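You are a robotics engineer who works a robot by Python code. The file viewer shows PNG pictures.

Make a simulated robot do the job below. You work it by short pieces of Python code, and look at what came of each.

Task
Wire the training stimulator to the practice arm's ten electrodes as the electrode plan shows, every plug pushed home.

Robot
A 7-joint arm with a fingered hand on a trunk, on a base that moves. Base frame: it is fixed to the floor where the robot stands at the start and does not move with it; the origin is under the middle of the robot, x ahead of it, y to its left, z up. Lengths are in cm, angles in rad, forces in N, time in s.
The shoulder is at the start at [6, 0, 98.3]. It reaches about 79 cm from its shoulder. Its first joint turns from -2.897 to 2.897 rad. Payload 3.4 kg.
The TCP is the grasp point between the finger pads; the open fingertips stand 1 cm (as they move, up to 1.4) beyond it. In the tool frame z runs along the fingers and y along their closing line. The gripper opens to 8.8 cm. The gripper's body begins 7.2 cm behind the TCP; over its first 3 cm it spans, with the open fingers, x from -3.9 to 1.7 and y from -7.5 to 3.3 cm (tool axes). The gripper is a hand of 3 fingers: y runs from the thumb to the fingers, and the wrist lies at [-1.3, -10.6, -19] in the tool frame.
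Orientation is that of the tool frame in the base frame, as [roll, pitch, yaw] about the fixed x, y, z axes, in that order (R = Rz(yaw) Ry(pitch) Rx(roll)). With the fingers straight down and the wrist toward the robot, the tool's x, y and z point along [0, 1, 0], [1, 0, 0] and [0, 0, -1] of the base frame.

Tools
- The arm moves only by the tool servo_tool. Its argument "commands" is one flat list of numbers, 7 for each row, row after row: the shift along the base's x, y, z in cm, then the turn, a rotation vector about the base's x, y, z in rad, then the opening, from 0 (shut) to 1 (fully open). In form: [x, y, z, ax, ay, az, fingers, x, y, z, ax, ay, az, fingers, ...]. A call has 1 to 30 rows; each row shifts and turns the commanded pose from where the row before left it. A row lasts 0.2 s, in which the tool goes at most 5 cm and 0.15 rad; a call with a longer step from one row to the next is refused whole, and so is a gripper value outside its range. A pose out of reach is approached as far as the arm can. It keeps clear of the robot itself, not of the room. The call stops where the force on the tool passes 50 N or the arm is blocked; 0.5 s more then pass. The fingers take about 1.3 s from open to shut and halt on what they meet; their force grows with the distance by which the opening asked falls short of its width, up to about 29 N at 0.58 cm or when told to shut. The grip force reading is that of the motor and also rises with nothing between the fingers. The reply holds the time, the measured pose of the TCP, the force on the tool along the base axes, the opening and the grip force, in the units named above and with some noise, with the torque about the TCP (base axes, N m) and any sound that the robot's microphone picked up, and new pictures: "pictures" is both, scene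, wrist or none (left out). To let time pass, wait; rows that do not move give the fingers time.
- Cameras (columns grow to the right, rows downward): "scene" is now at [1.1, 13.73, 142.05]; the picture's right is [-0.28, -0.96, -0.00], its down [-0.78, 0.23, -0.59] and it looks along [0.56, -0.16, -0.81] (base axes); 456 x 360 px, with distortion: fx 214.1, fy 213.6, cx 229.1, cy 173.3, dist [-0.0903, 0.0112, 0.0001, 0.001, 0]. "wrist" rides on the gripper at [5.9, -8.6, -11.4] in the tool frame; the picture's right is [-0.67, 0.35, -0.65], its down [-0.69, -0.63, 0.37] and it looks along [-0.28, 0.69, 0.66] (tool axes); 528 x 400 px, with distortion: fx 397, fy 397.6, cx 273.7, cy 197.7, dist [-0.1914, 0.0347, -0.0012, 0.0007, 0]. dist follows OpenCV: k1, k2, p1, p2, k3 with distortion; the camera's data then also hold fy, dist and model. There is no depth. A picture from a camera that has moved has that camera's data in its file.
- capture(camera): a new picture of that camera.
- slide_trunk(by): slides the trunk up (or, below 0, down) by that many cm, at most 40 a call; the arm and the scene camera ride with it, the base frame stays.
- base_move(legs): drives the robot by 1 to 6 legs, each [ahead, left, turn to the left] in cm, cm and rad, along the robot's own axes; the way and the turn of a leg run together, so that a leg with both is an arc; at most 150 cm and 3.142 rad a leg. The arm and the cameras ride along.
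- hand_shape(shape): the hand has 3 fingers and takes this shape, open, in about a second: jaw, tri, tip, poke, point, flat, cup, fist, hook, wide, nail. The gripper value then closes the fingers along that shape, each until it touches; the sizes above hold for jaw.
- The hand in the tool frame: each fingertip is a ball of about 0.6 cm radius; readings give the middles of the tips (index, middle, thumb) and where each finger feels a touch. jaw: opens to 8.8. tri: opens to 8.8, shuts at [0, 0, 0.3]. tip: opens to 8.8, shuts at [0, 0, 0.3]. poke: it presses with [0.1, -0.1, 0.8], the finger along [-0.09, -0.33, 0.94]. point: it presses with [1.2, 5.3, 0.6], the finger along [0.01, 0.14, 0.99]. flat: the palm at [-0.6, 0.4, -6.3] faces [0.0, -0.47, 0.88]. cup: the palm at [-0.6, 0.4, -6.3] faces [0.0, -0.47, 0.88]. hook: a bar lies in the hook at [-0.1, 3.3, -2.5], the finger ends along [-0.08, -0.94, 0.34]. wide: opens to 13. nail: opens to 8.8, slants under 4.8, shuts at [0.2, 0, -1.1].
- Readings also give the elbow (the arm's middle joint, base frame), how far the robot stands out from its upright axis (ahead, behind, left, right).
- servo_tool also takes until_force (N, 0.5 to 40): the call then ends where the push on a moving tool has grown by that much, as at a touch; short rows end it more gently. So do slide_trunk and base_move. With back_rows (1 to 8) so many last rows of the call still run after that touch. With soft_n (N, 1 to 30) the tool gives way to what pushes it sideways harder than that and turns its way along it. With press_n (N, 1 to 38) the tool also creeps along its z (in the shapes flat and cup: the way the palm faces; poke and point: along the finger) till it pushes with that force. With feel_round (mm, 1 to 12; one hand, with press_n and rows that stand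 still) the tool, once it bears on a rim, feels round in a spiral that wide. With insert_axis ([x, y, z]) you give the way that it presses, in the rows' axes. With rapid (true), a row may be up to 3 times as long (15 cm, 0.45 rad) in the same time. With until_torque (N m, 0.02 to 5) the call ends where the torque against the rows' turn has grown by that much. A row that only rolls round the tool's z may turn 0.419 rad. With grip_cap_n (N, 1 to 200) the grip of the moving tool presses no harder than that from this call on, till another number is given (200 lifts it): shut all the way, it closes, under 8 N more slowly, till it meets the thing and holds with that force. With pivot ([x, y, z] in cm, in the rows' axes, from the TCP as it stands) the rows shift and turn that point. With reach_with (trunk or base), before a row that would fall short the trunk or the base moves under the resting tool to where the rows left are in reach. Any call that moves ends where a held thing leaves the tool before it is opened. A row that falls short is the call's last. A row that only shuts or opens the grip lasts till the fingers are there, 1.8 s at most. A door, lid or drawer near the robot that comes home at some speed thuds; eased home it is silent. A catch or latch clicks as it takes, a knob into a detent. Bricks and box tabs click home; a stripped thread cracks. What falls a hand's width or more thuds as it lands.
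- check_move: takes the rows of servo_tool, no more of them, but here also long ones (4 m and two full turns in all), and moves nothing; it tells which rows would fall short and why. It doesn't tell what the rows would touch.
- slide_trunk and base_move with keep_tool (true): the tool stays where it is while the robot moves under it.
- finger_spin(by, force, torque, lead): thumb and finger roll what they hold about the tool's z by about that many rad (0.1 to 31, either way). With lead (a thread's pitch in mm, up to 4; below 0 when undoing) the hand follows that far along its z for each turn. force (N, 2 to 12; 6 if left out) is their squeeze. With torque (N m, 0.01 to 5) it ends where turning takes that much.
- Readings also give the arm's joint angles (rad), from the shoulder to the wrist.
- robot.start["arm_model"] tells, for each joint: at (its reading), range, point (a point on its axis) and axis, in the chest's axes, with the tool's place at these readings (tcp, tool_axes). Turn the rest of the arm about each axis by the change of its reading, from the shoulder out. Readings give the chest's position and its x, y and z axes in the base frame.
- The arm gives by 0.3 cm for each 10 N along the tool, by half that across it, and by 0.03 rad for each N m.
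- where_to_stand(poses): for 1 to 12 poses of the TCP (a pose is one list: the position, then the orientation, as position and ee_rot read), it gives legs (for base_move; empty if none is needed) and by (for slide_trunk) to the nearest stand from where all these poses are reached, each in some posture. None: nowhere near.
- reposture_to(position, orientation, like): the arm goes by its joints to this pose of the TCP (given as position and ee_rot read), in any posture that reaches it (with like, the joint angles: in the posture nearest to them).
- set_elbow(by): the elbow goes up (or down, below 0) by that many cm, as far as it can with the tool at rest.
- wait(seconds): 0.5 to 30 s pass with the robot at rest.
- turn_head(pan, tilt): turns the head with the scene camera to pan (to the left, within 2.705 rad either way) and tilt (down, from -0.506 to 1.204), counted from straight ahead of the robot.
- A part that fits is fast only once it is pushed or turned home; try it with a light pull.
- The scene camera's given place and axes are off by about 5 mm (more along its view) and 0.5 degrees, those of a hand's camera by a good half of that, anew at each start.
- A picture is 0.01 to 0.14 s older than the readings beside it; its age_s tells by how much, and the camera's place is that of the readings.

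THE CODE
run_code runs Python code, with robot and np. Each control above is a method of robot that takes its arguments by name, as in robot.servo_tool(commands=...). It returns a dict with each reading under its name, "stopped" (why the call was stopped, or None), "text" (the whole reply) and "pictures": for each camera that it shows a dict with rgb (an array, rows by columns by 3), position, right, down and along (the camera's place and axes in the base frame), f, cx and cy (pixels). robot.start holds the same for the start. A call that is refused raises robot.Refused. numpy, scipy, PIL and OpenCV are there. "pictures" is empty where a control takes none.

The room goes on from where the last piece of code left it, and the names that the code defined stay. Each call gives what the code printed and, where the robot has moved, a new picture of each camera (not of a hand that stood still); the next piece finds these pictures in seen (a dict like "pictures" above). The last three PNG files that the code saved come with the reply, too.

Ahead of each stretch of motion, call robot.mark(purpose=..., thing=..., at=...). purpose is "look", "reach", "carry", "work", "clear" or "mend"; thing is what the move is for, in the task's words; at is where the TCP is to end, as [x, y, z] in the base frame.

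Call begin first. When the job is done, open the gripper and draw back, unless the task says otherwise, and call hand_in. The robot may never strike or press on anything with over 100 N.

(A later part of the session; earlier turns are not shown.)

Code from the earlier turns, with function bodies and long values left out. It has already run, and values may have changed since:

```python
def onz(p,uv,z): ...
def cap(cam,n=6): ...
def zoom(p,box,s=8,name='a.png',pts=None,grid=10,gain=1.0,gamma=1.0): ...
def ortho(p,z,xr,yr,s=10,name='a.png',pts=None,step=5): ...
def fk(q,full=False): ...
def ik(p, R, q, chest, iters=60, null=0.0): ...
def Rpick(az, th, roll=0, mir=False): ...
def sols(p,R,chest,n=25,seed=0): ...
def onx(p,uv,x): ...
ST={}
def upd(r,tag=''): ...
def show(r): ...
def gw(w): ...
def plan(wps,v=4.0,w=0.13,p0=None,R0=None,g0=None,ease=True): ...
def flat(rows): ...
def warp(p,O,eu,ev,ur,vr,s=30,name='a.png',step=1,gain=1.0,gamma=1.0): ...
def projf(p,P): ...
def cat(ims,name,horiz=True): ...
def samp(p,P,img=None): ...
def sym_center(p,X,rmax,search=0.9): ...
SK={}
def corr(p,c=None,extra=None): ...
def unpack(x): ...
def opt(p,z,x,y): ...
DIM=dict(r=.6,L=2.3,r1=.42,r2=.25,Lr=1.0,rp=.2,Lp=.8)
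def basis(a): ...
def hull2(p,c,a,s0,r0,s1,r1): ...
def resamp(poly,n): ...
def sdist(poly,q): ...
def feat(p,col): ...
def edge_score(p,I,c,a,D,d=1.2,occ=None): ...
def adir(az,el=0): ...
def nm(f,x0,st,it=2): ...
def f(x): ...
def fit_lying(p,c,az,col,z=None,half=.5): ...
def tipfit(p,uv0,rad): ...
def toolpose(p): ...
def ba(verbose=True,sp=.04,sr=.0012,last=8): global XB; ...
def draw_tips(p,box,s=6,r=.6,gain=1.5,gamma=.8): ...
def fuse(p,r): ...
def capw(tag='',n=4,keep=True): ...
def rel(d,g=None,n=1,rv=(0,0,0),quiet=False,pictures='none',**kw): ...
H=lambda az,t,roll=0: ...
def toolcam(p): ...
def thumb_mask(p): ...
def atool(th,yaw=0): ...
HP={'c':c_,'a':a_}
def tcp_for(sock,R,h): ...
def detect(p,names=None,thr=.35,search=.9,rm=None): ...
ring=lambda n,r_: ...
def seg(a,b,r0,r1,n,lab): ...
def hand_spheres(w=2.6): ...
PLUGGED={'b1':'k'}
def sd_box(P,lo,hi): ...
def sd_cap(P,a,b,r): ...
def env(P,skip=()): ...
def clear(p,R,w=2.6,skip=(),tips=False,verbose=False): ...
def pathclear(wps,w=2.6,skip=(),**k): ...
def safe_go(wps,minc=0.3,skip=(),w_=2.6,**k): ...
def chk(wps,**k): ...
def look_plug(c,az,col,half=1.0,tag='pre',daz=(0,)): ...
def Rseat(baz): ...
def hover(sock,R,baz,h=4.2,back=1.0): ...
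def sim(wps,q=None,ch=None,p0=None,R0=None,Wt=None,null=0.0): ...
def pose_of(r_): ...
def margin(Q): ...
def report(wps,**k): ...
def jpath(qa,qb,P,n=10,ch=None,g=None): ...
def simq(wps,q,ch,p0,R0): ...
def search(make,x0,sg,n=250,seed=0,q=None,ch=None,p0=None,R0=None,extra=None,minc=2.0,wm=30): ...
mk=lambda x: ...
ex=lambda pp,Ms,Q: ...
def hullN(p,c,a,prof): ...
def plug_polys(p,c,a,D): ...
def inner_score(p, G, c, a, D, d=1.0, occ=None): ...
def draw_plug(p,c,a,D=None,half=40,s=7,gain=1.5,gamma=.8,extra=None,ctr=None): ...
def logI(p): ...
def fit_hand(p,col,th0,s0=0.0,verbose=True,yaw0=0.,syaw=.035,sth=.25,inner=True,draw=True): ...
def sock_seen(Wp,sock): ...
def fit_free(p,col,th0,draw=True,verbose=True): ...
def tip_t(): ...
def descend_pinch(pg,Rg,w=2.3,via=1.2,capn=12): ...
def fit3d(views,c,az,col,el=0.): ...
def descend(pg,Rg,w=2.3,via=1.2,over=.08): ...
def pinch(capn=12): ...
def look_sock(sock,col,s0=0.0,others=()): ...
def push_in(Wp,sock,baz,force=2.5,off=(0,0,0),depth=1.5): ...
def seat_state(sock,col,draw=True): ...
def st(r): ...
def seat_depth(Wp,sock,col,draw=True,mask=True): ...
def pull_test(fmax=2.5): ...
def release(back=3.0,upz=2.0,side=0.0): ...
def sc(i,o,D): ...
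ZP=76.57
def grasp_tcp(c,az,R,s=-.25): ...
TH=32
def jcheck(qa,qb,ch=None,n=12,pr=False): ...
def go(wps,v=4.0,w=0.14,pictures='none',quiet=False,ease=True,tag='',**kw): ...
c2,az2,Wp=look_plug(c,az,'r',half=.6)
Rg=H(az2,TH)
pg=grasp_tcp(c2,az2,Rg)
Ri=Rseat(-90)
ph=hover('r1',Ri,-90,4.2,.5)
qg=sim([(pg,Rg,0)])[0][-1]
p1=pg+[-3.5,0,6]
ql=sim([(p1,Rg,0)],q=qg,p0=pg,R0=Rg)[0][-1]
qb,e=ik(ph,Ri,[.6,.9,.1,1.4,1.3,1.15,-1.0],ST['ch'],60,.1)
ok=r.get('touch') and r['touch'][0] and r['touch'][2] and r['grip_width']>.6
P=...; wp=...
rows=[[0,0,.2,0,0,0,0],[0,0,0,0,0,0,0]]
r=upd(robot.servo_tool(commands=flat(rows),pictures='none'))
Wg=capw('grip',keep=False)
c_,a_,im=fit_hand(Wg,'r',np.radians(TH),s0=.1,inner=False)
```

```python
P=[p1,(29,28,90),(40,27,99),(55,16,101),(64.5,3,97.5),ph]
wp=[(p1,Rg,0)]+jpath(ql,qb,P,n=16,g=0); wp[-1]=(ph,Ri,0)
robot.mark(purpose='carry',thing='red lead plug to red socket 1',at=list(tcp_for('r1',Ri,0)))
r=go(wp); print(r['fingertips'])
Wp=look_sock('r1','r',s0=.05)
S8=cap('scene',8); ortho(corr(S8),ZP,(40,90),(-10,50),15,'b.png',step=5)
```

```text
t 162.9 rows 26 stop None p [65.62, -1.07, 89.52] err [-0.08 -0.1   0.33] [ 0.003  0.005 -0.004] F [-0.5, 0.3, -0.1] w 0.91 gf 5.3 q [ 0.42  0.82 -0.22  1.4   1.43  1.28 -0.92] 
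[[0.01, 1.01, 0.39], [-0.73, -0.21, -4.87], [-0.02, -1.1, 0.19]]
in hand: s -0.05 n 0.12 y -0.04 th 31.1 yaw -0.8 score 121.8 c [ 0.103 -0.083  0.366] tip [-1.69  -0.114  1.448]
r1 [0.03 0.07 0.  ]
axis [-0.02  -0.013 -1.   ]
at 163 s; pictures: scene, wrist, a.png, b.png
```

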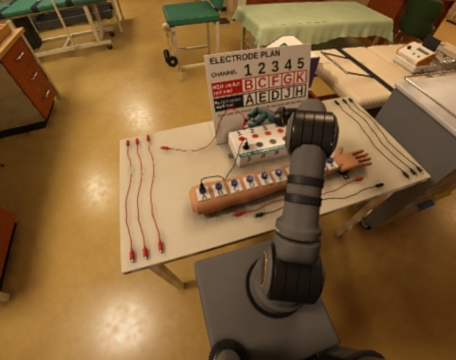

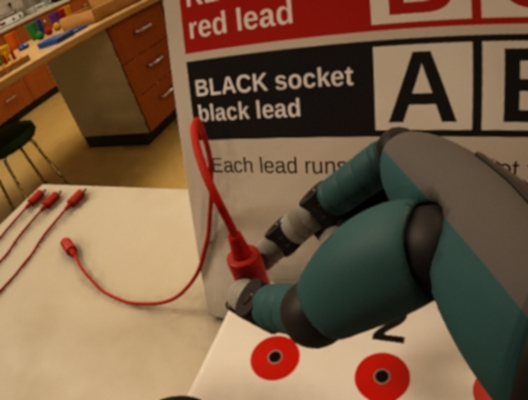

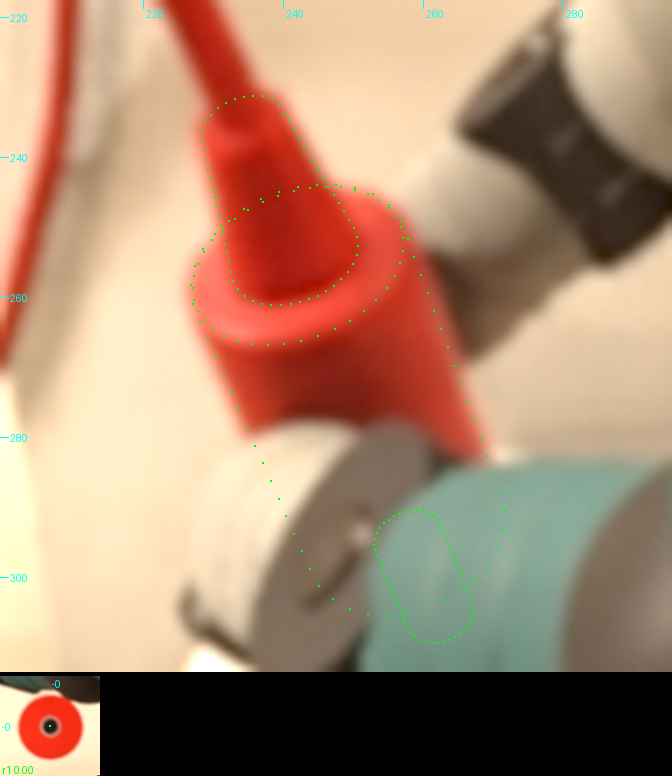

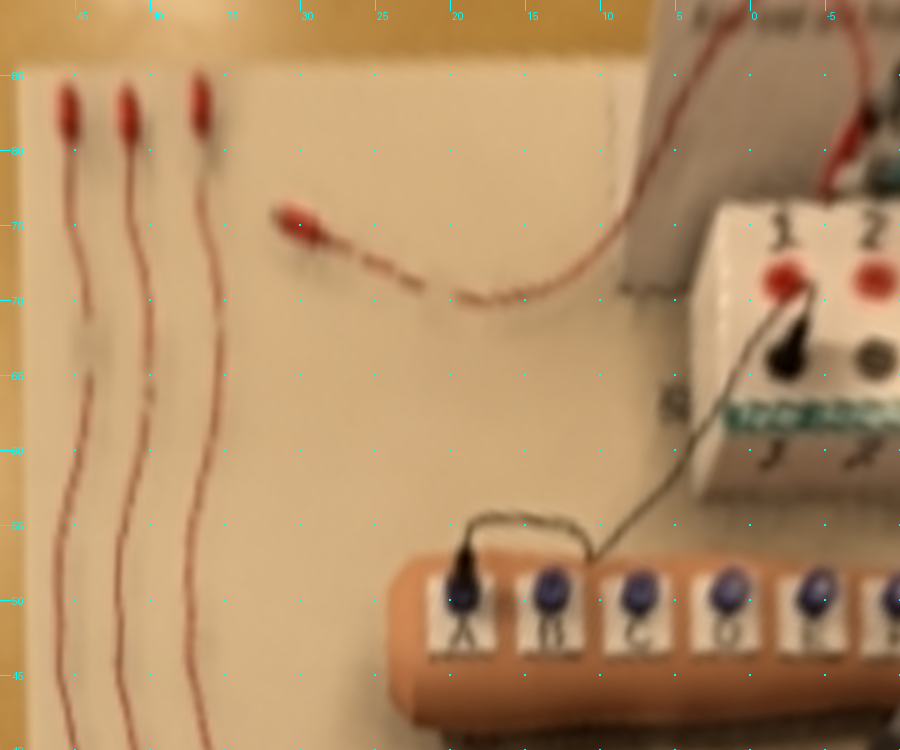

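```python
def state(sock,col,prior=False):
    Wp=capw(sock+'seat',4,keep=False)
    c_,a_,im=fit_hand(Wp,col,np.arctan2(HP['a'][2],-HP['a'][0]),yaw0=np.arcsin(HP['a'][1]),syaw=.07,s0=HP.get('s_',0.),verbose=False)
    mid=(Wp['tips'][0]+Wp['tips'][2])/2; HP['s_']=float((c_-mid)@a_)
    cw=Wp['tcp']+Wp['R']@c_-HP['s']; aw=Wp['R']@a_; pin=cw+aw*(DIM['L']/2+DIM['Lp']); rear=cw-aw*DIM['L']/2
    r=ST['r']; print('  pin',pin.round(2),'rear',rear[:2].round(2),'s %.2f'%HP['s_'],'th %.0f yaw %.0f'%(np.degrees(np.arctan2(a_[2],-a_[0])),np.degrees(np.arcsin(a_[1]))),'dTCP',(Wp['tcp']-HP['face']).round(2),'F',r['wrist_force'],'gf',r['grasp_force'],'thumb x',r['fingertips'][2][0],r.get('heard') or '')
    return dict(pin=pin,rear=rear,c=cw,im=im,W=Wp)
robot.mark(purpose='work',thing='red lead plug into red socket 1',at=list(tcp_for('r1',Rseat(-90),-.9)))
HP['s_']=0.
r=push_in(Wp,'r1',-90,3.0); s=state('r1','r'); s['im'].save('a.png')
```

```text
stopped stopped in row 9: th F [-0.7, -0.7, 0.6] gf 7.8 [[0.08, 1.0, 0.27], [-0.73, -0.21, -4.87], [-0.02, -1.1, 0.19]] None TCP - face pose [-0.034  0.096 -0.136]
  pin [ 0.03  0.   -0.28] rear [-0.04  0.1 ] s 0.08 th 30 yaw 0 dTCP [-0.02  0.04 -0.2 ] F [-0.7, -0.7, 0.6] gf 7.8 thumb x -0.02
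at 166 s; pictures: scene, wrist, a.png
```

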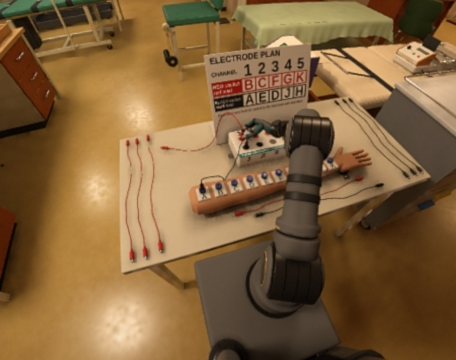

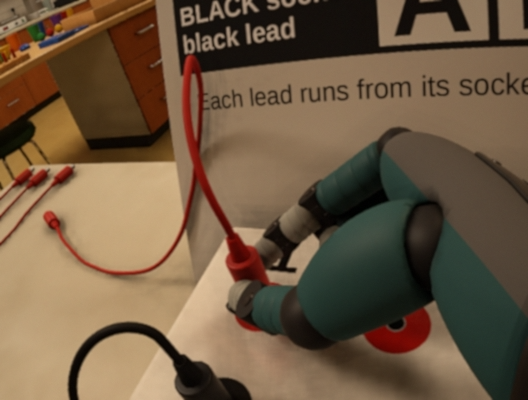

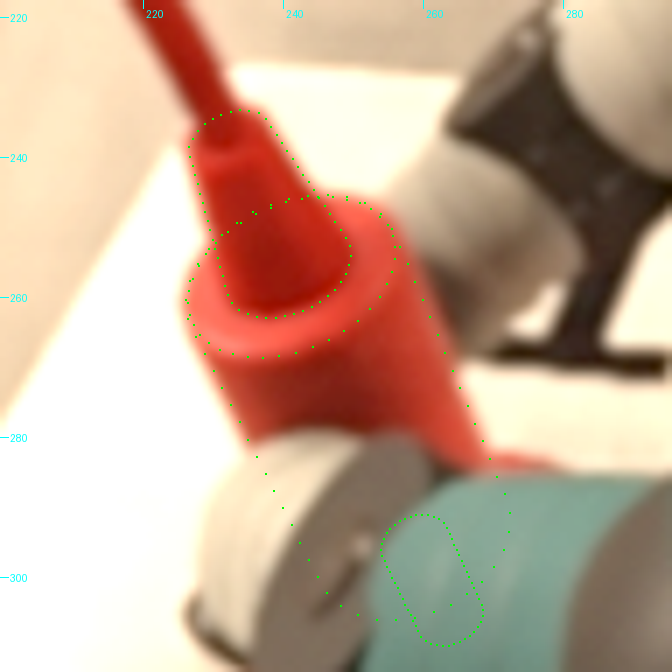

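```python
rows=[[.02,-.03,-.15,0,0,0,0]]+[[0,0,-.15,0,0,0,0]]*8
r=upd(robot.servo_tool(commands=flat(rows),pictures='none',until_force=14,grip_cap_n=27)); print((r['stopped'] or '')[:20])
s=state('r1','r'); s['im'].save('a.png')
```

```text
pin [ 0.08 -0.1  -0.91] rear [ 0.13 -0.01] s -0.01 th 29 yaw -2 dTCP [-0.01 -0.11 -1.04] F [0.2, -0.9, 9.0] gf 27.1 thumb x 0.19 snap
at 168 s; pictures: scene, wrist, a.png
```

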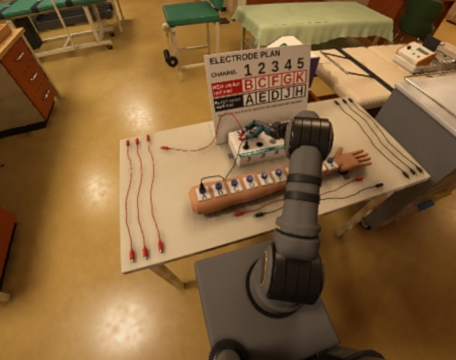

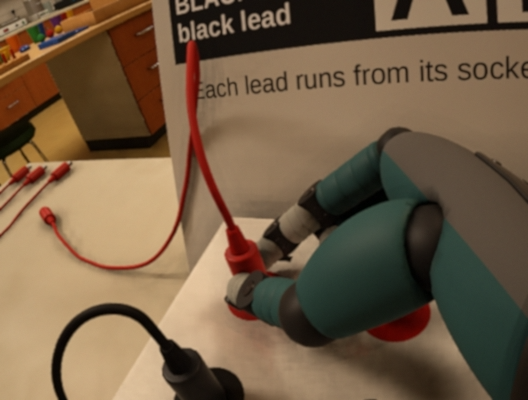

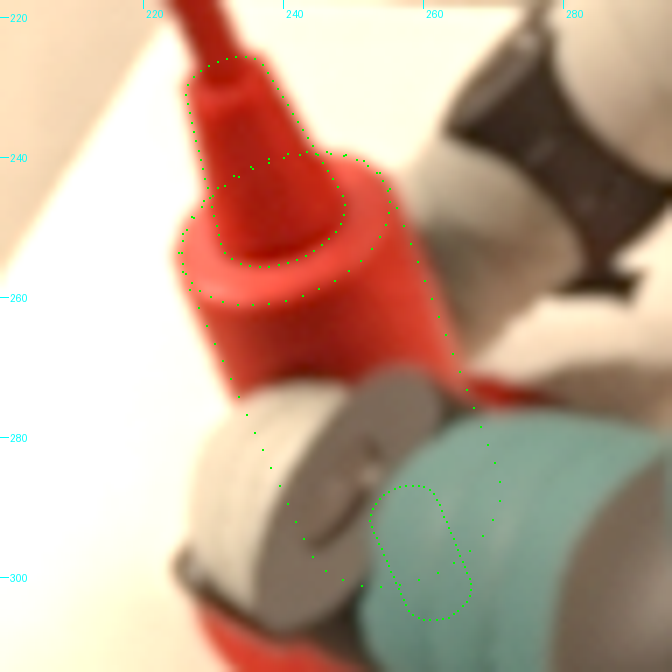

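```python
def pull_test(fmax=2.5):
    F=ST['r']['wrist_force'][2]; d=(F+fmax)/26
    r=rel((0,0,d),n=2,quiet=True); out=[r['wrist_force'][2]]
    for i in range(2):
        if r['wrist_force'][2]<-1.5: break
        r=rel((0,0,.12),n=1,quiet=True); out.append(r['wrist_force'][2])
    print('pull',out,'dTCP',(ST['p']-HP['face']).round(2),r.get('heard') or ''); return r
r=pull_test()
if r['wrist_force'][2]<-1.2:
    robot.mark(purpose='clear',thing='red lead plug in red socket 1',at=list(ST['p']+[0,-3.5,3]))
    r=release(4,1.0); PLUGGED['r1']='r'
    Wp=capw('r1after',6); g,im=seat_depth(Wp,'r1','r'); im.save('b.png')
    S8=cap('scene',8); ortho(corr(S8),ZP,(40,90),(-10,50),15,'a.png',step=5)
```

```text
pull [3.9, 0.8, -3.0] dTCP [-0.15  0.14 -0.83] 
released [65.76, -4.11, 86.79] [-0.4, -0.8, 0.7] None None
r1 gap -0.02 score 27.0
at 173 s; pictures: scene, wrist, b.png, a.png
```

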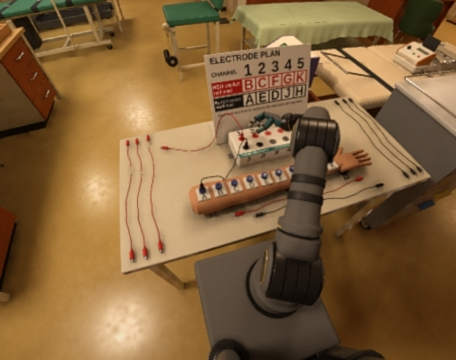

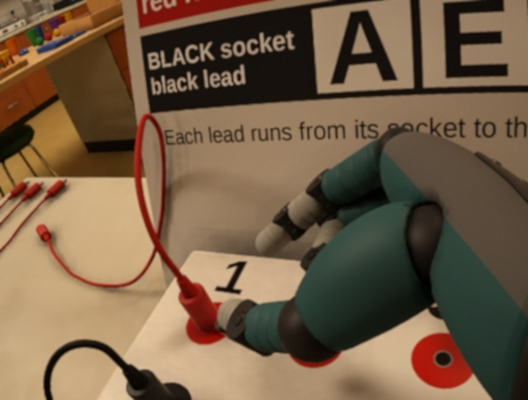

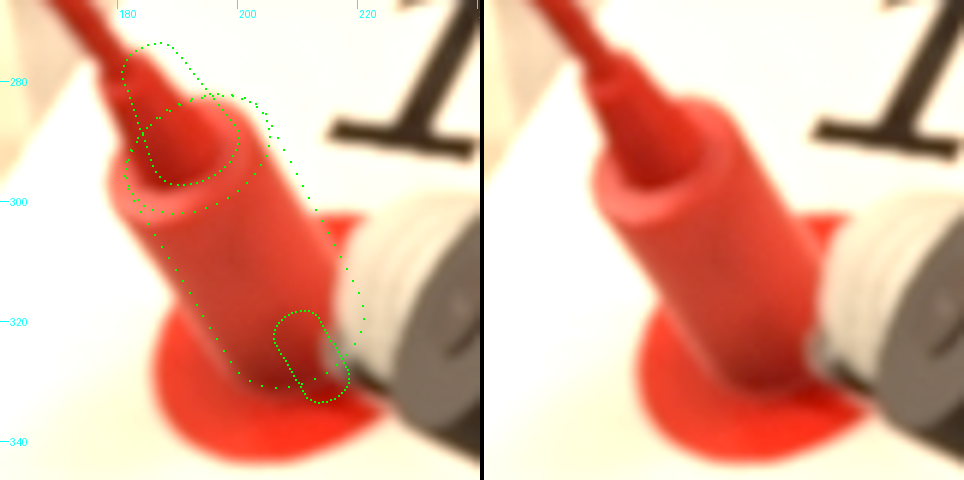

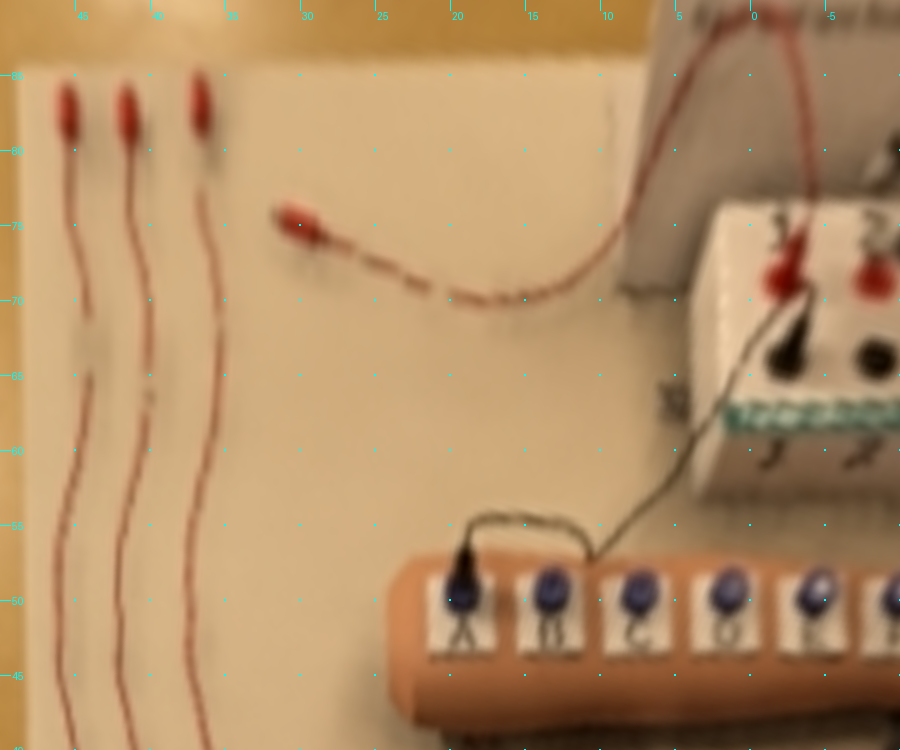

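```python
Hm=lambda az,t,roll=0:Rpick(az,t,roll,True)
def scene_fit(S_,c,az,col):
    q=corr(S_); return min((fit_lying(q,np.r_[c[:2],ZP],np.radians(az+d),col,half=.6) for d in (-15,0,15)),key=lambda t:t[2])
c,az,fv=scene_fit(S8,np.array([75,30]),62,'r'); az=np.degrees(az); print(c,az,fv)
TH=42; Rg=Hm(az,TH); pg=grasp_tcp(c,az,Rg,-.1); print(clear(pg,Rg,2.3,verbose=True))
for q_ in sols(pg,Rg,ST['ch'],8):
    if q_[1]>0: print('pick',q_.round(2))
for baz in (-120,-135,-150,-165):
    R=Hm(baz,TH-90); p=SK['B']+[0,0,1.4]; print(baz,clear(p,R,2.6,skip=('B',),verbose=True))
    for q_ in sols(p,R,ST['ch'],10):
        if q_[1]>-.1: print('    ',q_.round(2),(fk(q_,True)[2][3]+ST['ch'][:3]).round(0))
```

```text
[74.929 30.101 76.57 ] 65.91345016382844 -12.589169650465797
[(1.5, 'table', 'mid'), (7.3, 'parm', 'wrist'), (8.8, 'plugs', 'wrist')]
pick [-0.81  1.16 -0.78  1.41  2.31  0.41 -0.72]
pick [-0.01  1.02  0.41  1.41  0.63 -0.24  0.04]
pick [-0.14  0.99  0.22  1.41 -2.77  0.2  -2.7 ]
-120 [(2.3, 'pads', 'idx'), (3.9, 'parm', 'idx'), (4.4, 'plugs', 'mid')]
     [0.39 0.35 0.1  2.07 0.78 1.45 2.68] [ 26.   4. 122.]
     [ 1.46  1.51  1.61  2.07 -0.52  1.28 -2.45] [ 21. -17. 100.]
     [ 0.5   0.36  0.21  2.07 -2.39 -1.42 -0.44] [ 25.   3. 122.]
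-135 [(2.2, 'pads', 'idx'), (3.7, 'plugs', 'idx'), (3.8, 'parm', 'idx')]
     [0.62 0.24 0.29 2.25 0.91 1.28 2.74] [ 23.   3. 123.]
     [ 1.62  1.15  1.51  2.25 -0.19  0.93 -2.62] [ 17. -16. 109.]
     [ 0.82  0.26  0.5   2.25 -2.27 -1.24 -0.37] [ 22.   2. 123.]
-150 [(2.1, 'pads', 'idx'), (2.9, 'plugs', 'idx'), (3.7, 'parm', 'idx')]
     [ 1.19  0.15  0.84  2.43 -2.07 -1.09 -0.36] [ 19.   3. 124.]
     [ 1.77  1.02  1.55  2.43 -0.02  0.66 -2.62] [ 13. -14. 112.]
-165 [(2.1, 'pads', 'idx'), (2.1, 'plugs', 'idx'), (3.6, 'parm', 'idx')]
at 173 s; pictures: none, as the robot has not moved
```

```python
ppre=pg+[0,0,5]
def plan_to(ptar,Rtar,via,like,p1=None,g=None,n=14,q=None,p0=None,R0=None,null=.1,ch=None):
    q=ST['q'] if q is None else q; R0=ST['R'] if R0 is None else R0; p0=ST['p'] if p0 is None else p0; ch=ST['ch'] if ch is None else np.array(ch,float)
    qb,e=ik(ptar,Rtar,like,ch,60,null); assert e<2e-3,('ik',e,qb)
    pre=[]
    if p1 is not None: q=sim([(p1,R0,0)],q=q,p0=p0,R0=R0,ch=ch)[0][-1]; pre=[(np.array(p1,float),R0,g if g==0 else None)]
    wp=jpath(q,qb,[p0 if p1 is None else p1]+list(via)+[ptar],n=n,g=g,ch=ch); wp[-1]=(ptar,Rtar,g); return pre+wp
wp=plan_to(ppre,Rg,[(64,4,101),(68,20,96)],[-.6,1.0,-.6,1.4,2.2,.45,-.7],p1=ST['p']+[0,-2,6],g=gw(2.3))
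Q=report(wp+[(pg,Rg,None)]); print(pathclear(wp)); c_=chk(wp+[(pg,Rg,None)]); qg=Q[-1]
for baz in (-125,-140):
  R=Hm(baz,TH-90); p=SK['B']+[0,0,6.2]
  for like in ([.5,.3,.2,2.2,.9,1.3,2.7],[.6,.3,.3,2.2,-2.3,-1.3,-.4]):
    w2=plan_to(p,R,[(62,22,95),(50,14,97)],like,p1=pg+[-1,-1,6],g=0,q=qg,p0=pg,R0=Rg); report(w2+[(SK['B']+[0,0,1.3],R,0)],q=qg,p0=pg,R0=Rg)
```

```text
end [-0.58  1.03 -0.42  1.41  2.46  0.26 -1.18] err 0.000 margin [2.28 1.03 2.15 0.76 0.4  0.61 1.82] dq 0.16 elbow [ 35.  20. 109.] minel 109
[(4.3, 1, 'plugs', 'thb'), (6.5, 15, 'table', 'mid'), (6.9, 2, 'plugs', 'thb')]
17 every row is in reach
end [ 0.24  0.32 -0.08  2.13  0.87  1.43  2.66] err 0.000 margin [2.3  1.1  2.18 0.4  0.46 0.48 0.25] dq 0.10 elbow [ 25.   5. 122.] minel 111
end [-0.14  0.35 -0.49  2.13 -2.18 -1.52 -0.55] err 0.242 margin [2.25 1.1  2.01 0.   0.46 0.43 1.51] dq 0.15 elbow [ 26.   8. 122.] minel 111
end [0.38 0.19 0.02 2.31 1.02 1.27 2.71] err 0.000 margin [2.3  1.1  2.18 0.25 0.46 0.64 0.17] dq 0.10 elbow [ 22.   5. 124.] minel 111
end [-0.11  0.21 -0.48  2.31 -2.06 -1.34 -0.47] err 0.386 margin [2.3  1.1  2.05 0.   0.46 0.63 1.51] dq 0.17 elbow [ 23.   7. 123.] minel 111
at 173 s; pictures: scene, wrist
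```

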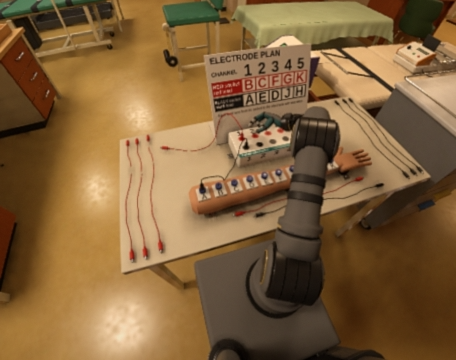

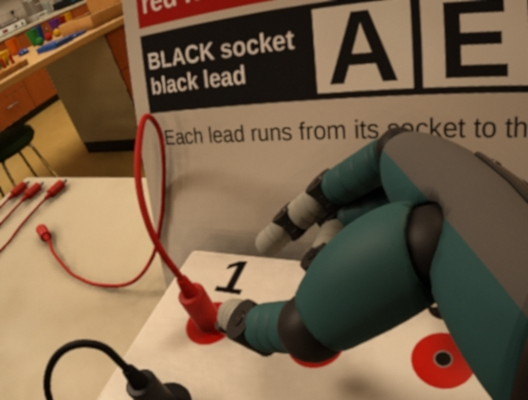

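```python
wp=plan_to(ppre,Rg,[(63,4,103),(68,22,97)],[-.6,1.0,-.6,1.4,2.2,.45,-.7],p1=ST['p']+[0,-2.5,7],g=gw(2.3))
robot.mark(purpose='reach',thing='red lead of channel 1, free plug',at=list(pg))
r=safe_go(wp)
c2,az2,Wp=look_plug(c,az,'r',half=.9,daz=(-10,0,10))
```

```text
17 every row is in reach
clearance [(4.3, 1, 'plugs', 'thb'), (6.5, 17, 'table', 'mid'), (6.9, 2, 'plugs', 'thb')]
t 177.2 rows 17 stop None p [74.66, 29.97, 81.9] err [-0.17  0.22 -0.01] [-0.001 -0.004  0.007] F [0.4, 0.1, -0.9] w 2.3 gf 0.1 q [-0.51  0.87 -0.3   1.45  2.25  0.18 -1.09] 
plug [74.853 30.042 76.57 ] az 64.6 score 31.9
at 177 s; pictures: scene, wrist, a.png
```

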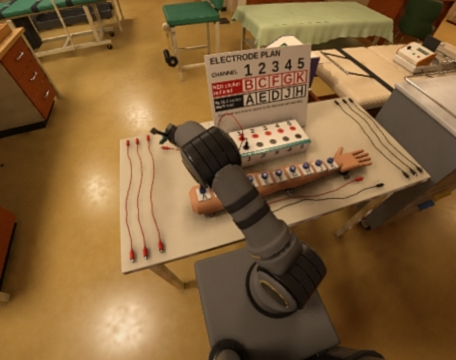

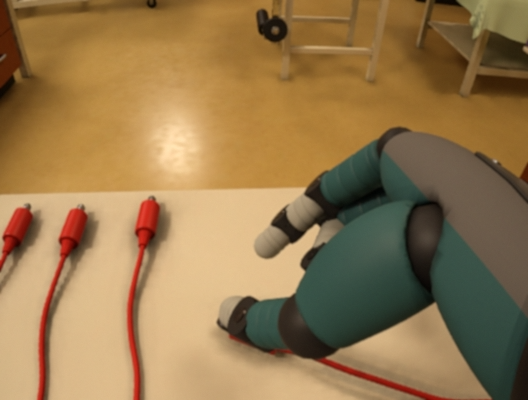

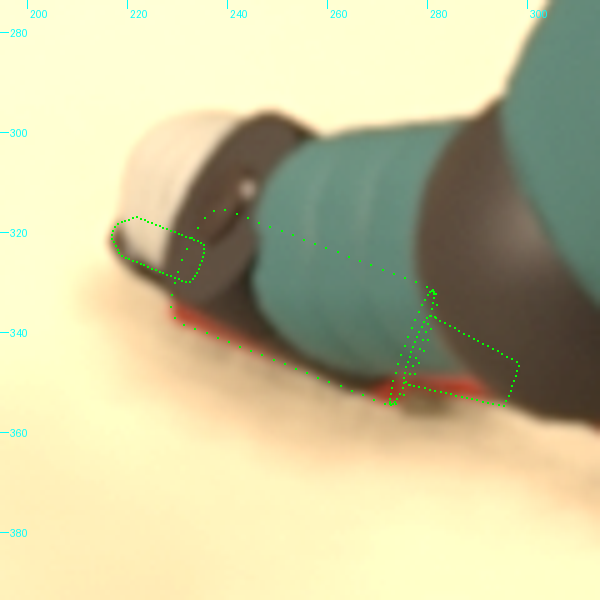

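```python
Rg=Hm(65,TH); pg=grasp_tcp((c2+c)/2,65,Rg,-.15)
r=descend(pg,Rg,over=0.0)
if r['wrist_force'][2]>1.5 or r['stopped']: r=rel((0,0,.12),n=1,quiet=True)
Wq=capw('low',keep=False); c4,az4,fv=fit_lying(corr(Wq),c2,np.radians(65),'r',half=.3); print(c4,np.degrees(az4),fv,'tool',Wq['R'].T@(c4-Wq['tcp'])); im0=draw_plug(corr(Wq),c4,adir(az4),half=55,s=6)
r=pinch(12)
Wg=capw('grip',keep=False); cat([im0,zoom(Wg,(180,210,310,320),6,None,gain=1.3)],'a.png')
```

```text
down err [-0.034 -0.001  0.098] F [0.5, 0.5, 1.8] [[-0.43, 1.78, 1.02], None, None] True
[75.044 30.008 76.57 ] 72.3819262727314 -103.5296339566994 tool [0.062 0.06  0.61 ]
pinch w 0.77 gf 12.2 F [-0.2, 0.5, 0.6] [[0.1, 1.02, 0.44], [-0.72, -0.23, -3.98], [-0.02, -1.17, 0.25]] [[0.04, 0.61, 0.27], None, [0.03, -0.72, 0.36]]
at 182 s; pictures: scene, wrist, a.png
```

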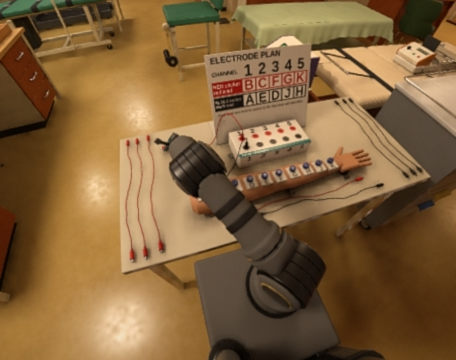

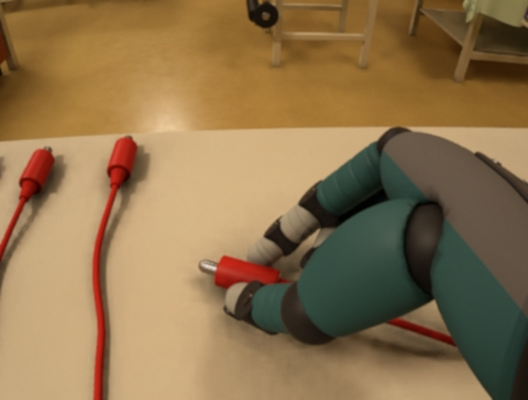

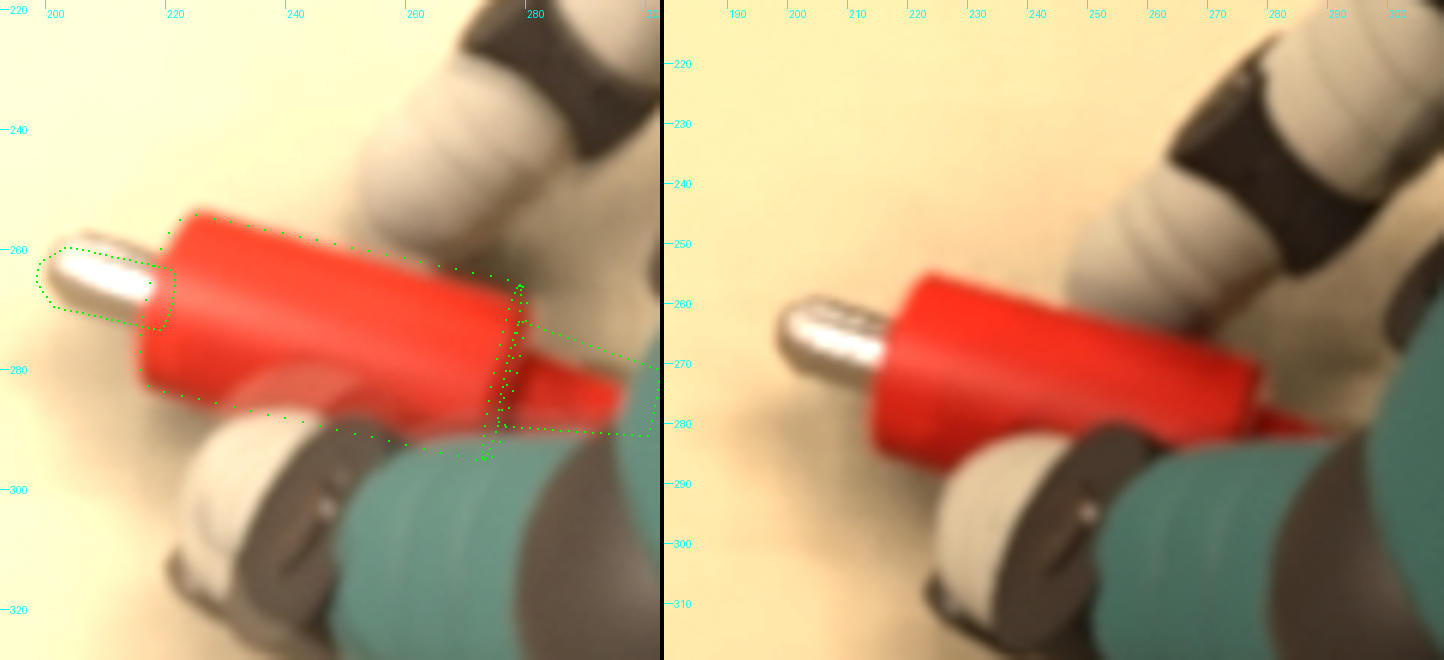

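```python
DIM.update(rp=.245,Lp=.84)
def plug_polys(p,c,a,D):
    h=D['L']/2; f=D.get('fil',0); r_=D['r']; rp=D['rp']; e=h+D['Lp']-rp
    return hullN(p,c,a,[(-h,r_-f),(-h+f,r_),(h-f,r_),(h,r_-f)]),hullN(p,c,a,[(-h,D['r1']),(-h-D['Lr'],D['r2'])]),hullN(p,c,a,[(h,rp),(e,rp),(e+.5*rp,.866*rp),(e+.866*rp,.5*rp),(e+rp,.02)])
def fit_hand(p,col,th0,s0=0.0,verbose=True,yaw0=0.,syaw=.035,sth=.25,inner=True,draw=True):
    q=toolcam(p); I=feat(p,col); occ=thumb_mask(p); mid=(p['tips'][0]+p['tips'][2])/2; G=logI(p); sg=np.sign(np.cos(th0)); inner=inner and sg>0
    def dec(x):
        a=atool(x[3],x[4]); n=sg*np.array([np.sin(x[3]),0,np.cos(x[3])]); return mid+a*x[0]+n*x[1]+np.array([0,x[2],0]),a
    def f(x):
        c,a=dec(x); return -edge_score(q,I,c,a,DIM,occ=occ)-(inner_score(q,G,c,a,DIM) if inner else 0)+.5*((x[2]/.04)**2+((x[4]-yaw0)/syaw)**2+((x[3]-th0)/sth)**2)+.5*((x[1]-.12)/.3)**2
    best=min((f([s,n,0,t,yaw0]),s,n,t) for s in s0+np.arange(-.45,.46,.15) for n in np.arange(-.15,.46,.15) for t in th0+np.arange(-.3,.31,.15))
    x,fv=nm(f,[best[1],best[2],0,best[3],yaw0],[.06,.06,.03,.06,.03]); c,a=dec(x)
    if verbose: print('in hand: s %.2f n %.2f y %.2f th %.1f yaw %.1f score %.1f'%(x[0],x[1],x[2],np.degrees(x[3]),np.degrees(x[4]),-fv),'c',c,'tip',c+a*(DIM['L']/2+DIM['Lp']))
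    im=draw_plug(q,c,a,half=48,s=7,ctr=np.array([248 if sg>0 else 240,266]),gain=1.7 if col=='k' else 1.2,gamma=.7) if draw else None
    return c,a,im
for y0,sy in ((0,.03),(-.12,.03),(-.06,.3)): c_,a_,im=fit_hand(Wg,'r',np.pi-np.radians(TH),s0=.1,yaw0=y0,syaw=sy)
im.save('a.png')
```

```text
in hand: s 0.21 n 0.15 y -0.00 th 133.3 yaw -1.4 score 89.3 c [ 0.077 -0.085  0.601] tip [ 1.473 -0.134  2.081]
in hand: s 0.18 n 0.15 y -0.01 th 142.2 yaw -7.4 score 91.8 c [ 0.091 -0.105  0.573] tip [ 1.687 -0.367  1.809]
in hand: s 0.18 n 0.15 y -0.01 th 143.5 yaw -8.3 score 91.9 c [ 0.095 -0.109  0.57 ] tip [ 1.714 -0.403  1.767]
at 182 s; pictures: a.png
```

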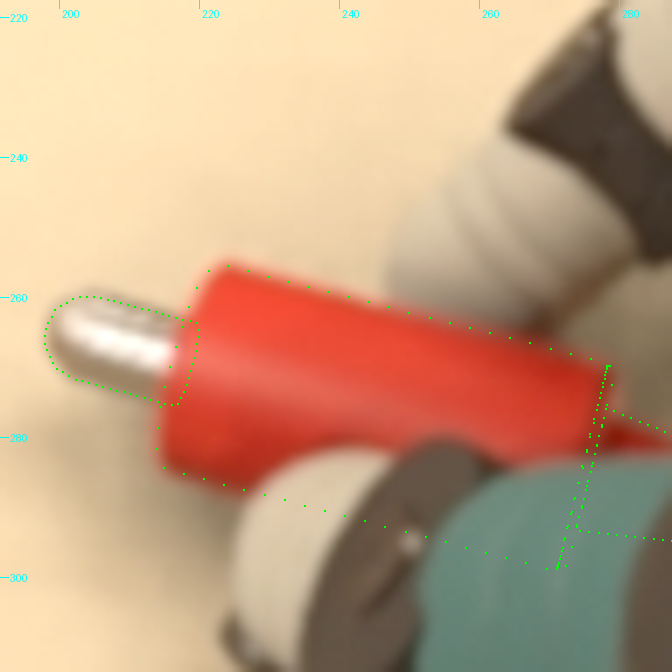

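```python
def fit_flat(Wg,col,mir,s0=.1):
    dn=Wg['R'].T@np.array([0,0,-1.]); th=np.arctan2(dn[0],dn[2]); th0=np.pi+th if mir else th
    c_,a_,im=fit_hand(Wg,col,th0,s0=s0,syaw=.3,sth=.012,inner=False); return c_,a_,im
c_,a_,im=fit_flat(Wg,'r',True); HP.update(c=c_,a=a_,mir=True,s_=.18)
def Rseat(baz):
    a=HP['a']; y=np.array([0,1.,0]); y=y-a*(y@a); y/=np.linalg.norm(y); Mt=np.array([a,y,np.cross(a,y)]).T
    yw=Rpick(baz,-60,0,a[0]>0)[:,1]; dn=np.array([0,0,-1.]); Mw=np.array([dn,yw,np.cross(dn,yw)]).T
    return Mw@Mt.T
def look_sock(sock,col,s0=None,others=()):
    Wp=capw(sock+'hover',6); q=corr(Wp); mir=HP['a'][0]>0
    c_,a_,im1=fit_hand(Wp,col,np.arctan2(HP['a'][2],-HP['a'][0]),s0=HP.get('s_',0) if s0 is None else s0,yaw0=np.arcsin(HP['a'][1]),syaw=.012 if mir else .04); HP.update(c=c_,a=a_)
    HP['s_']=float((c_-(Wp['tips'][0]+Wp['tips'][2])/2)@a_)
    o,im=detect(q,[sock]+list(others),search=.45,thr=.3); Wp['obs']=o
    for n in o: print(n,onz(q,o[n],SK[n][2])-SK[n])
    cat([im1,im],'a.png',False); print('axis',Wp['R']@a_)
    return Wp
BAZ=-130; Ri=Rseat(BAZ); ph=hover('B',Ri,BAZ,3.0,0.5)
wp=plan_to(ph,Ri,[(64,23,93),(52,15,98)],[.3,.3,0,2.2,.9,1.4,2.7],p1=ST['p']+[-1,-1,6],g=0)
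report(wp+[(tcp_for('B',Ri,-.9),Ri,0)])
robot.mark(purpose='carry',thing='red lead of channel 1 to electrode B',at=list(tcp_for('B',Ri,0)))
r=safe_go(wp)
Wp=look_sock('B','r')
```

```text
in hand: s 0.19 n 0.15 y -0.00 th 138.2 yaw -4.9 score 90.9 c [ 0.082 -0.093  0.587] tip [ 1.595 -0.267  1.938]
end [ 0.21  0.32 -0.16  2.16  0.93  1.48  2.69] err 0.000 margin [2.27 1.11 2.14 0.38 0.48 0.46 0.22] dq 0.10 elbow [ 26.   5. 122.] minel 111
32 every row is in reach
clearance [(3.7, 31, 'plugs', 'idx'), (3.7, 32, 'plugs', 'idx'), (3.9, 1, 'table', 'mid')]
t 189.5 rows 30 stop None p [44.88, 13.85, 91.17] err [0.11 0.11 0.05] [-0.004  0.005  0.006] F [0.2, 0.8, 0.0] w 0.91 gf 5.6 q [ 0.21  0.22 -0.16  2.14  0.9   1.55  2.79] 
in hand: s 0.24 n 0.32 y 0.01 th 145.9 yaw -5.0 score 56.9 c [ 0.122 -0.029  0.63 ] tip [ 1.8   -0.207  1.767]
axis [-0.087 -0.107 -0.991]
at 189 s; pictures: scene, wrist, a.png
```

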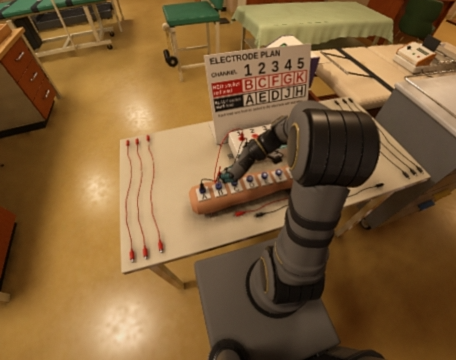

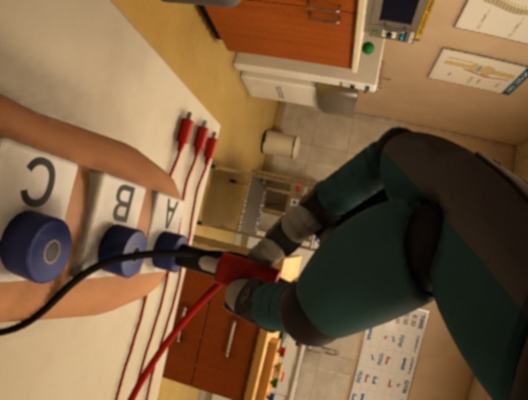

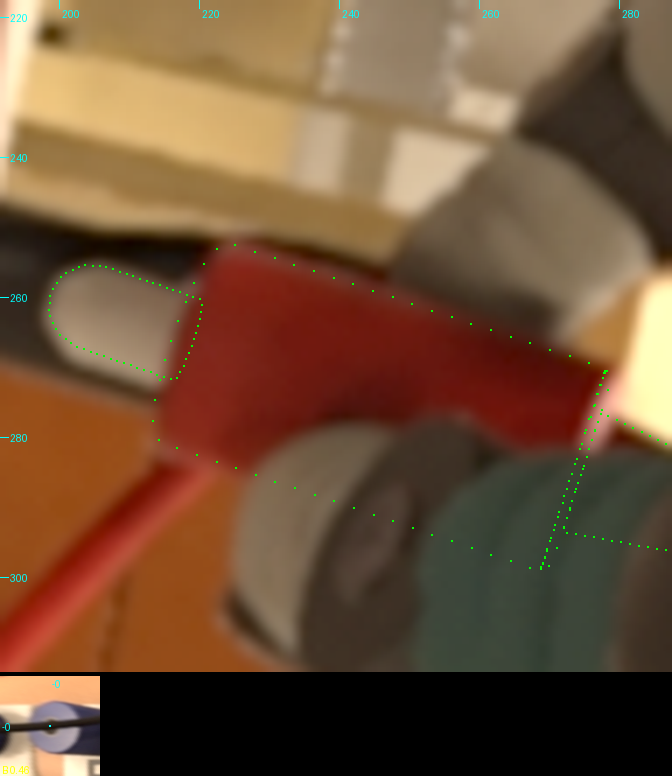

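```python
S9=cap('scene',12)
a=zoom(corr(S9),(190,135,262,205),10,None,gain=1.3,pts=projf(corr(S9),np.array([SK['A'],SK['B'],SK['C'],Wp['tcp']+Wp['R']@tip_t()])))
b=zoom(corr(S8),(190,135,262,205),10,None,gain=1.3)
cat([a,b],'a.png')
zoom(corr(Wp),(0,170,300,360),5,'b.png',gain=1.6,gamma=.75,pts=projf(corr(Wp),np.r_[ring('B',.3),ring('C',.3),ring('A',.3),[SK['A']+[0,0,3.4]]]))
```

```text
at 189 s; pictures: a.png, b.png
```

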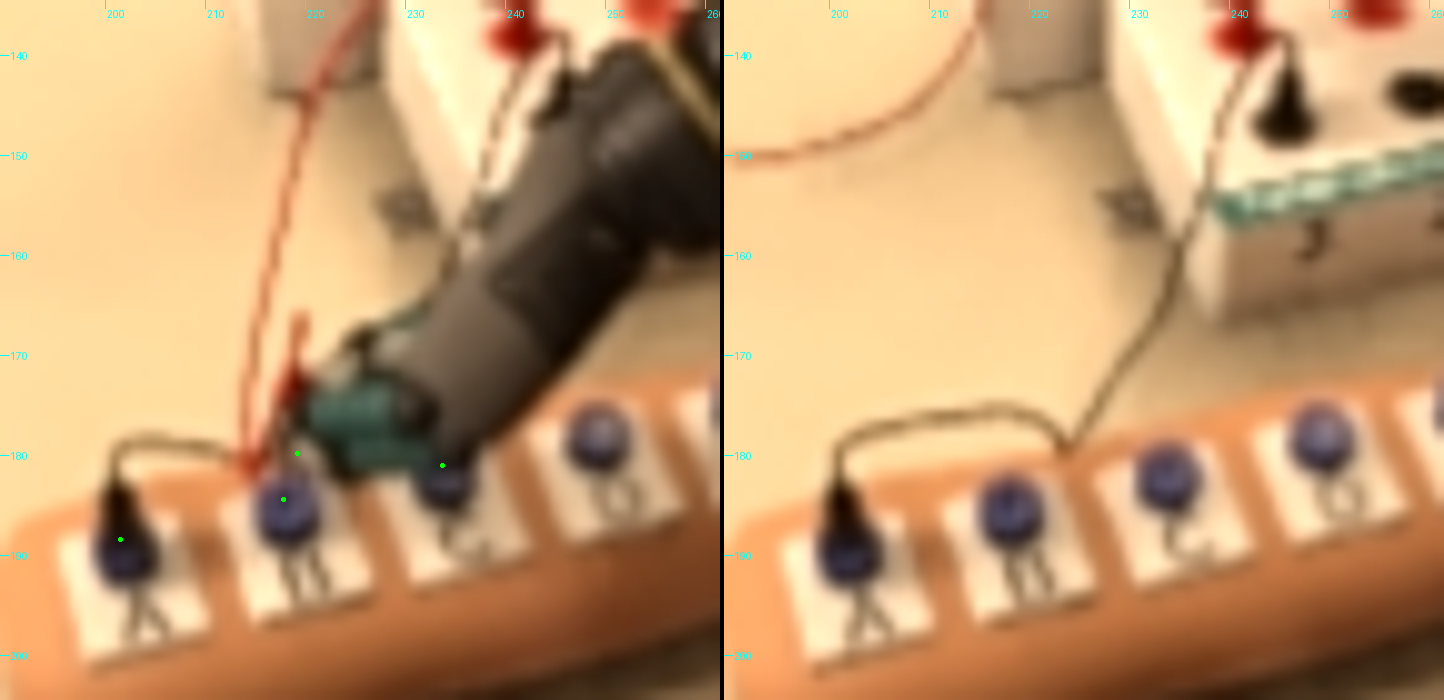

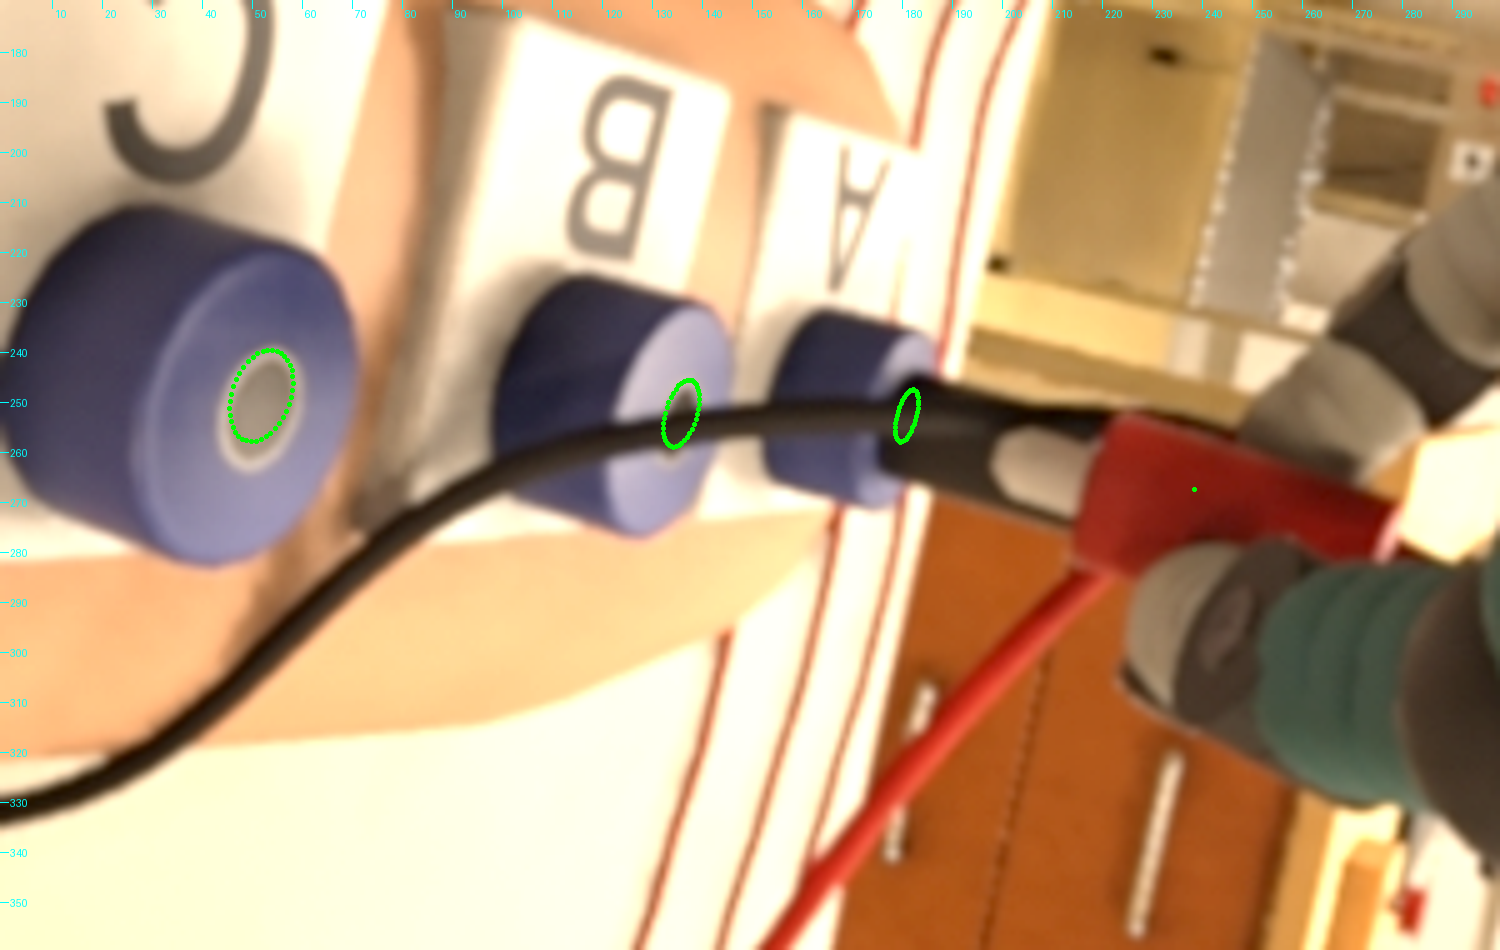

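```python
robot.mark(purpose='mend',thing='red plug: come at electrode B from the front, clear of the black lead',at=list(tcp_for('B',Ri,1.5)))
Ri=Rseat(-135); pB=tcp_for('B',Ri,0)
wp=[(pB+[-1.0,-.3,7.0],Ri,0),(pB+[-3.8,-.3,5.5],Ri,0),(pB+[-3.6,-.2,1.9],Ri,0),(pB+[0,0,1.3],Ri,0)]
report(wp); r=safe_go(wp,v=2.2)
Wp=look_sock('B','r',others=['C'])
zoom(corr(Wp),(20,170,320,360),4.5,'b.png',gain=1.6,gamma=.75,pts=projf(corr(Wp),np.r_[ring('B',.3),ring('C',.3)]))
```

```text
end [ 0.25  0.25 -0.18  2.26  1.04  1.5   2.59] err 0.000 margin [2.58 1.49 2.35 0.19 1.82 0.41 0.2 ] dq 0.07 elbow [ 24.   5. 123.] minel 123
5 every row is in reach
clearance [(2.9, 5, 'pads', 'thb'), (3.0, 4, 'pads', 'thb'), (4.5, 1, 'plugs', 'idx')]
t 191.5 rows 8 stop None p [44.87, 14.14, 89.47] err [-0.2   0.09  0.05] [0.002 0.003 0.002] F [0.2, -0.6, 0.0] w 0.9 gf 5.5 q [ 0.25  0.25 -0.18  2.26  1.04  1.51  2.6 ] 
in hand: s 0.26 n 0.32 y 0.02 th 139.7 yaw -5.3 score 56.3 c [ 0.048 -0.024  0.626] tip [ 1.592 -0.213  1.937]
B [0.059 0.031 0.   ]
C [0.056 0.08  0.   ]
axis [ 0.077  0.074 -0.994]
at 192 s; pictures: scene, wrist, a.png, b.png
```

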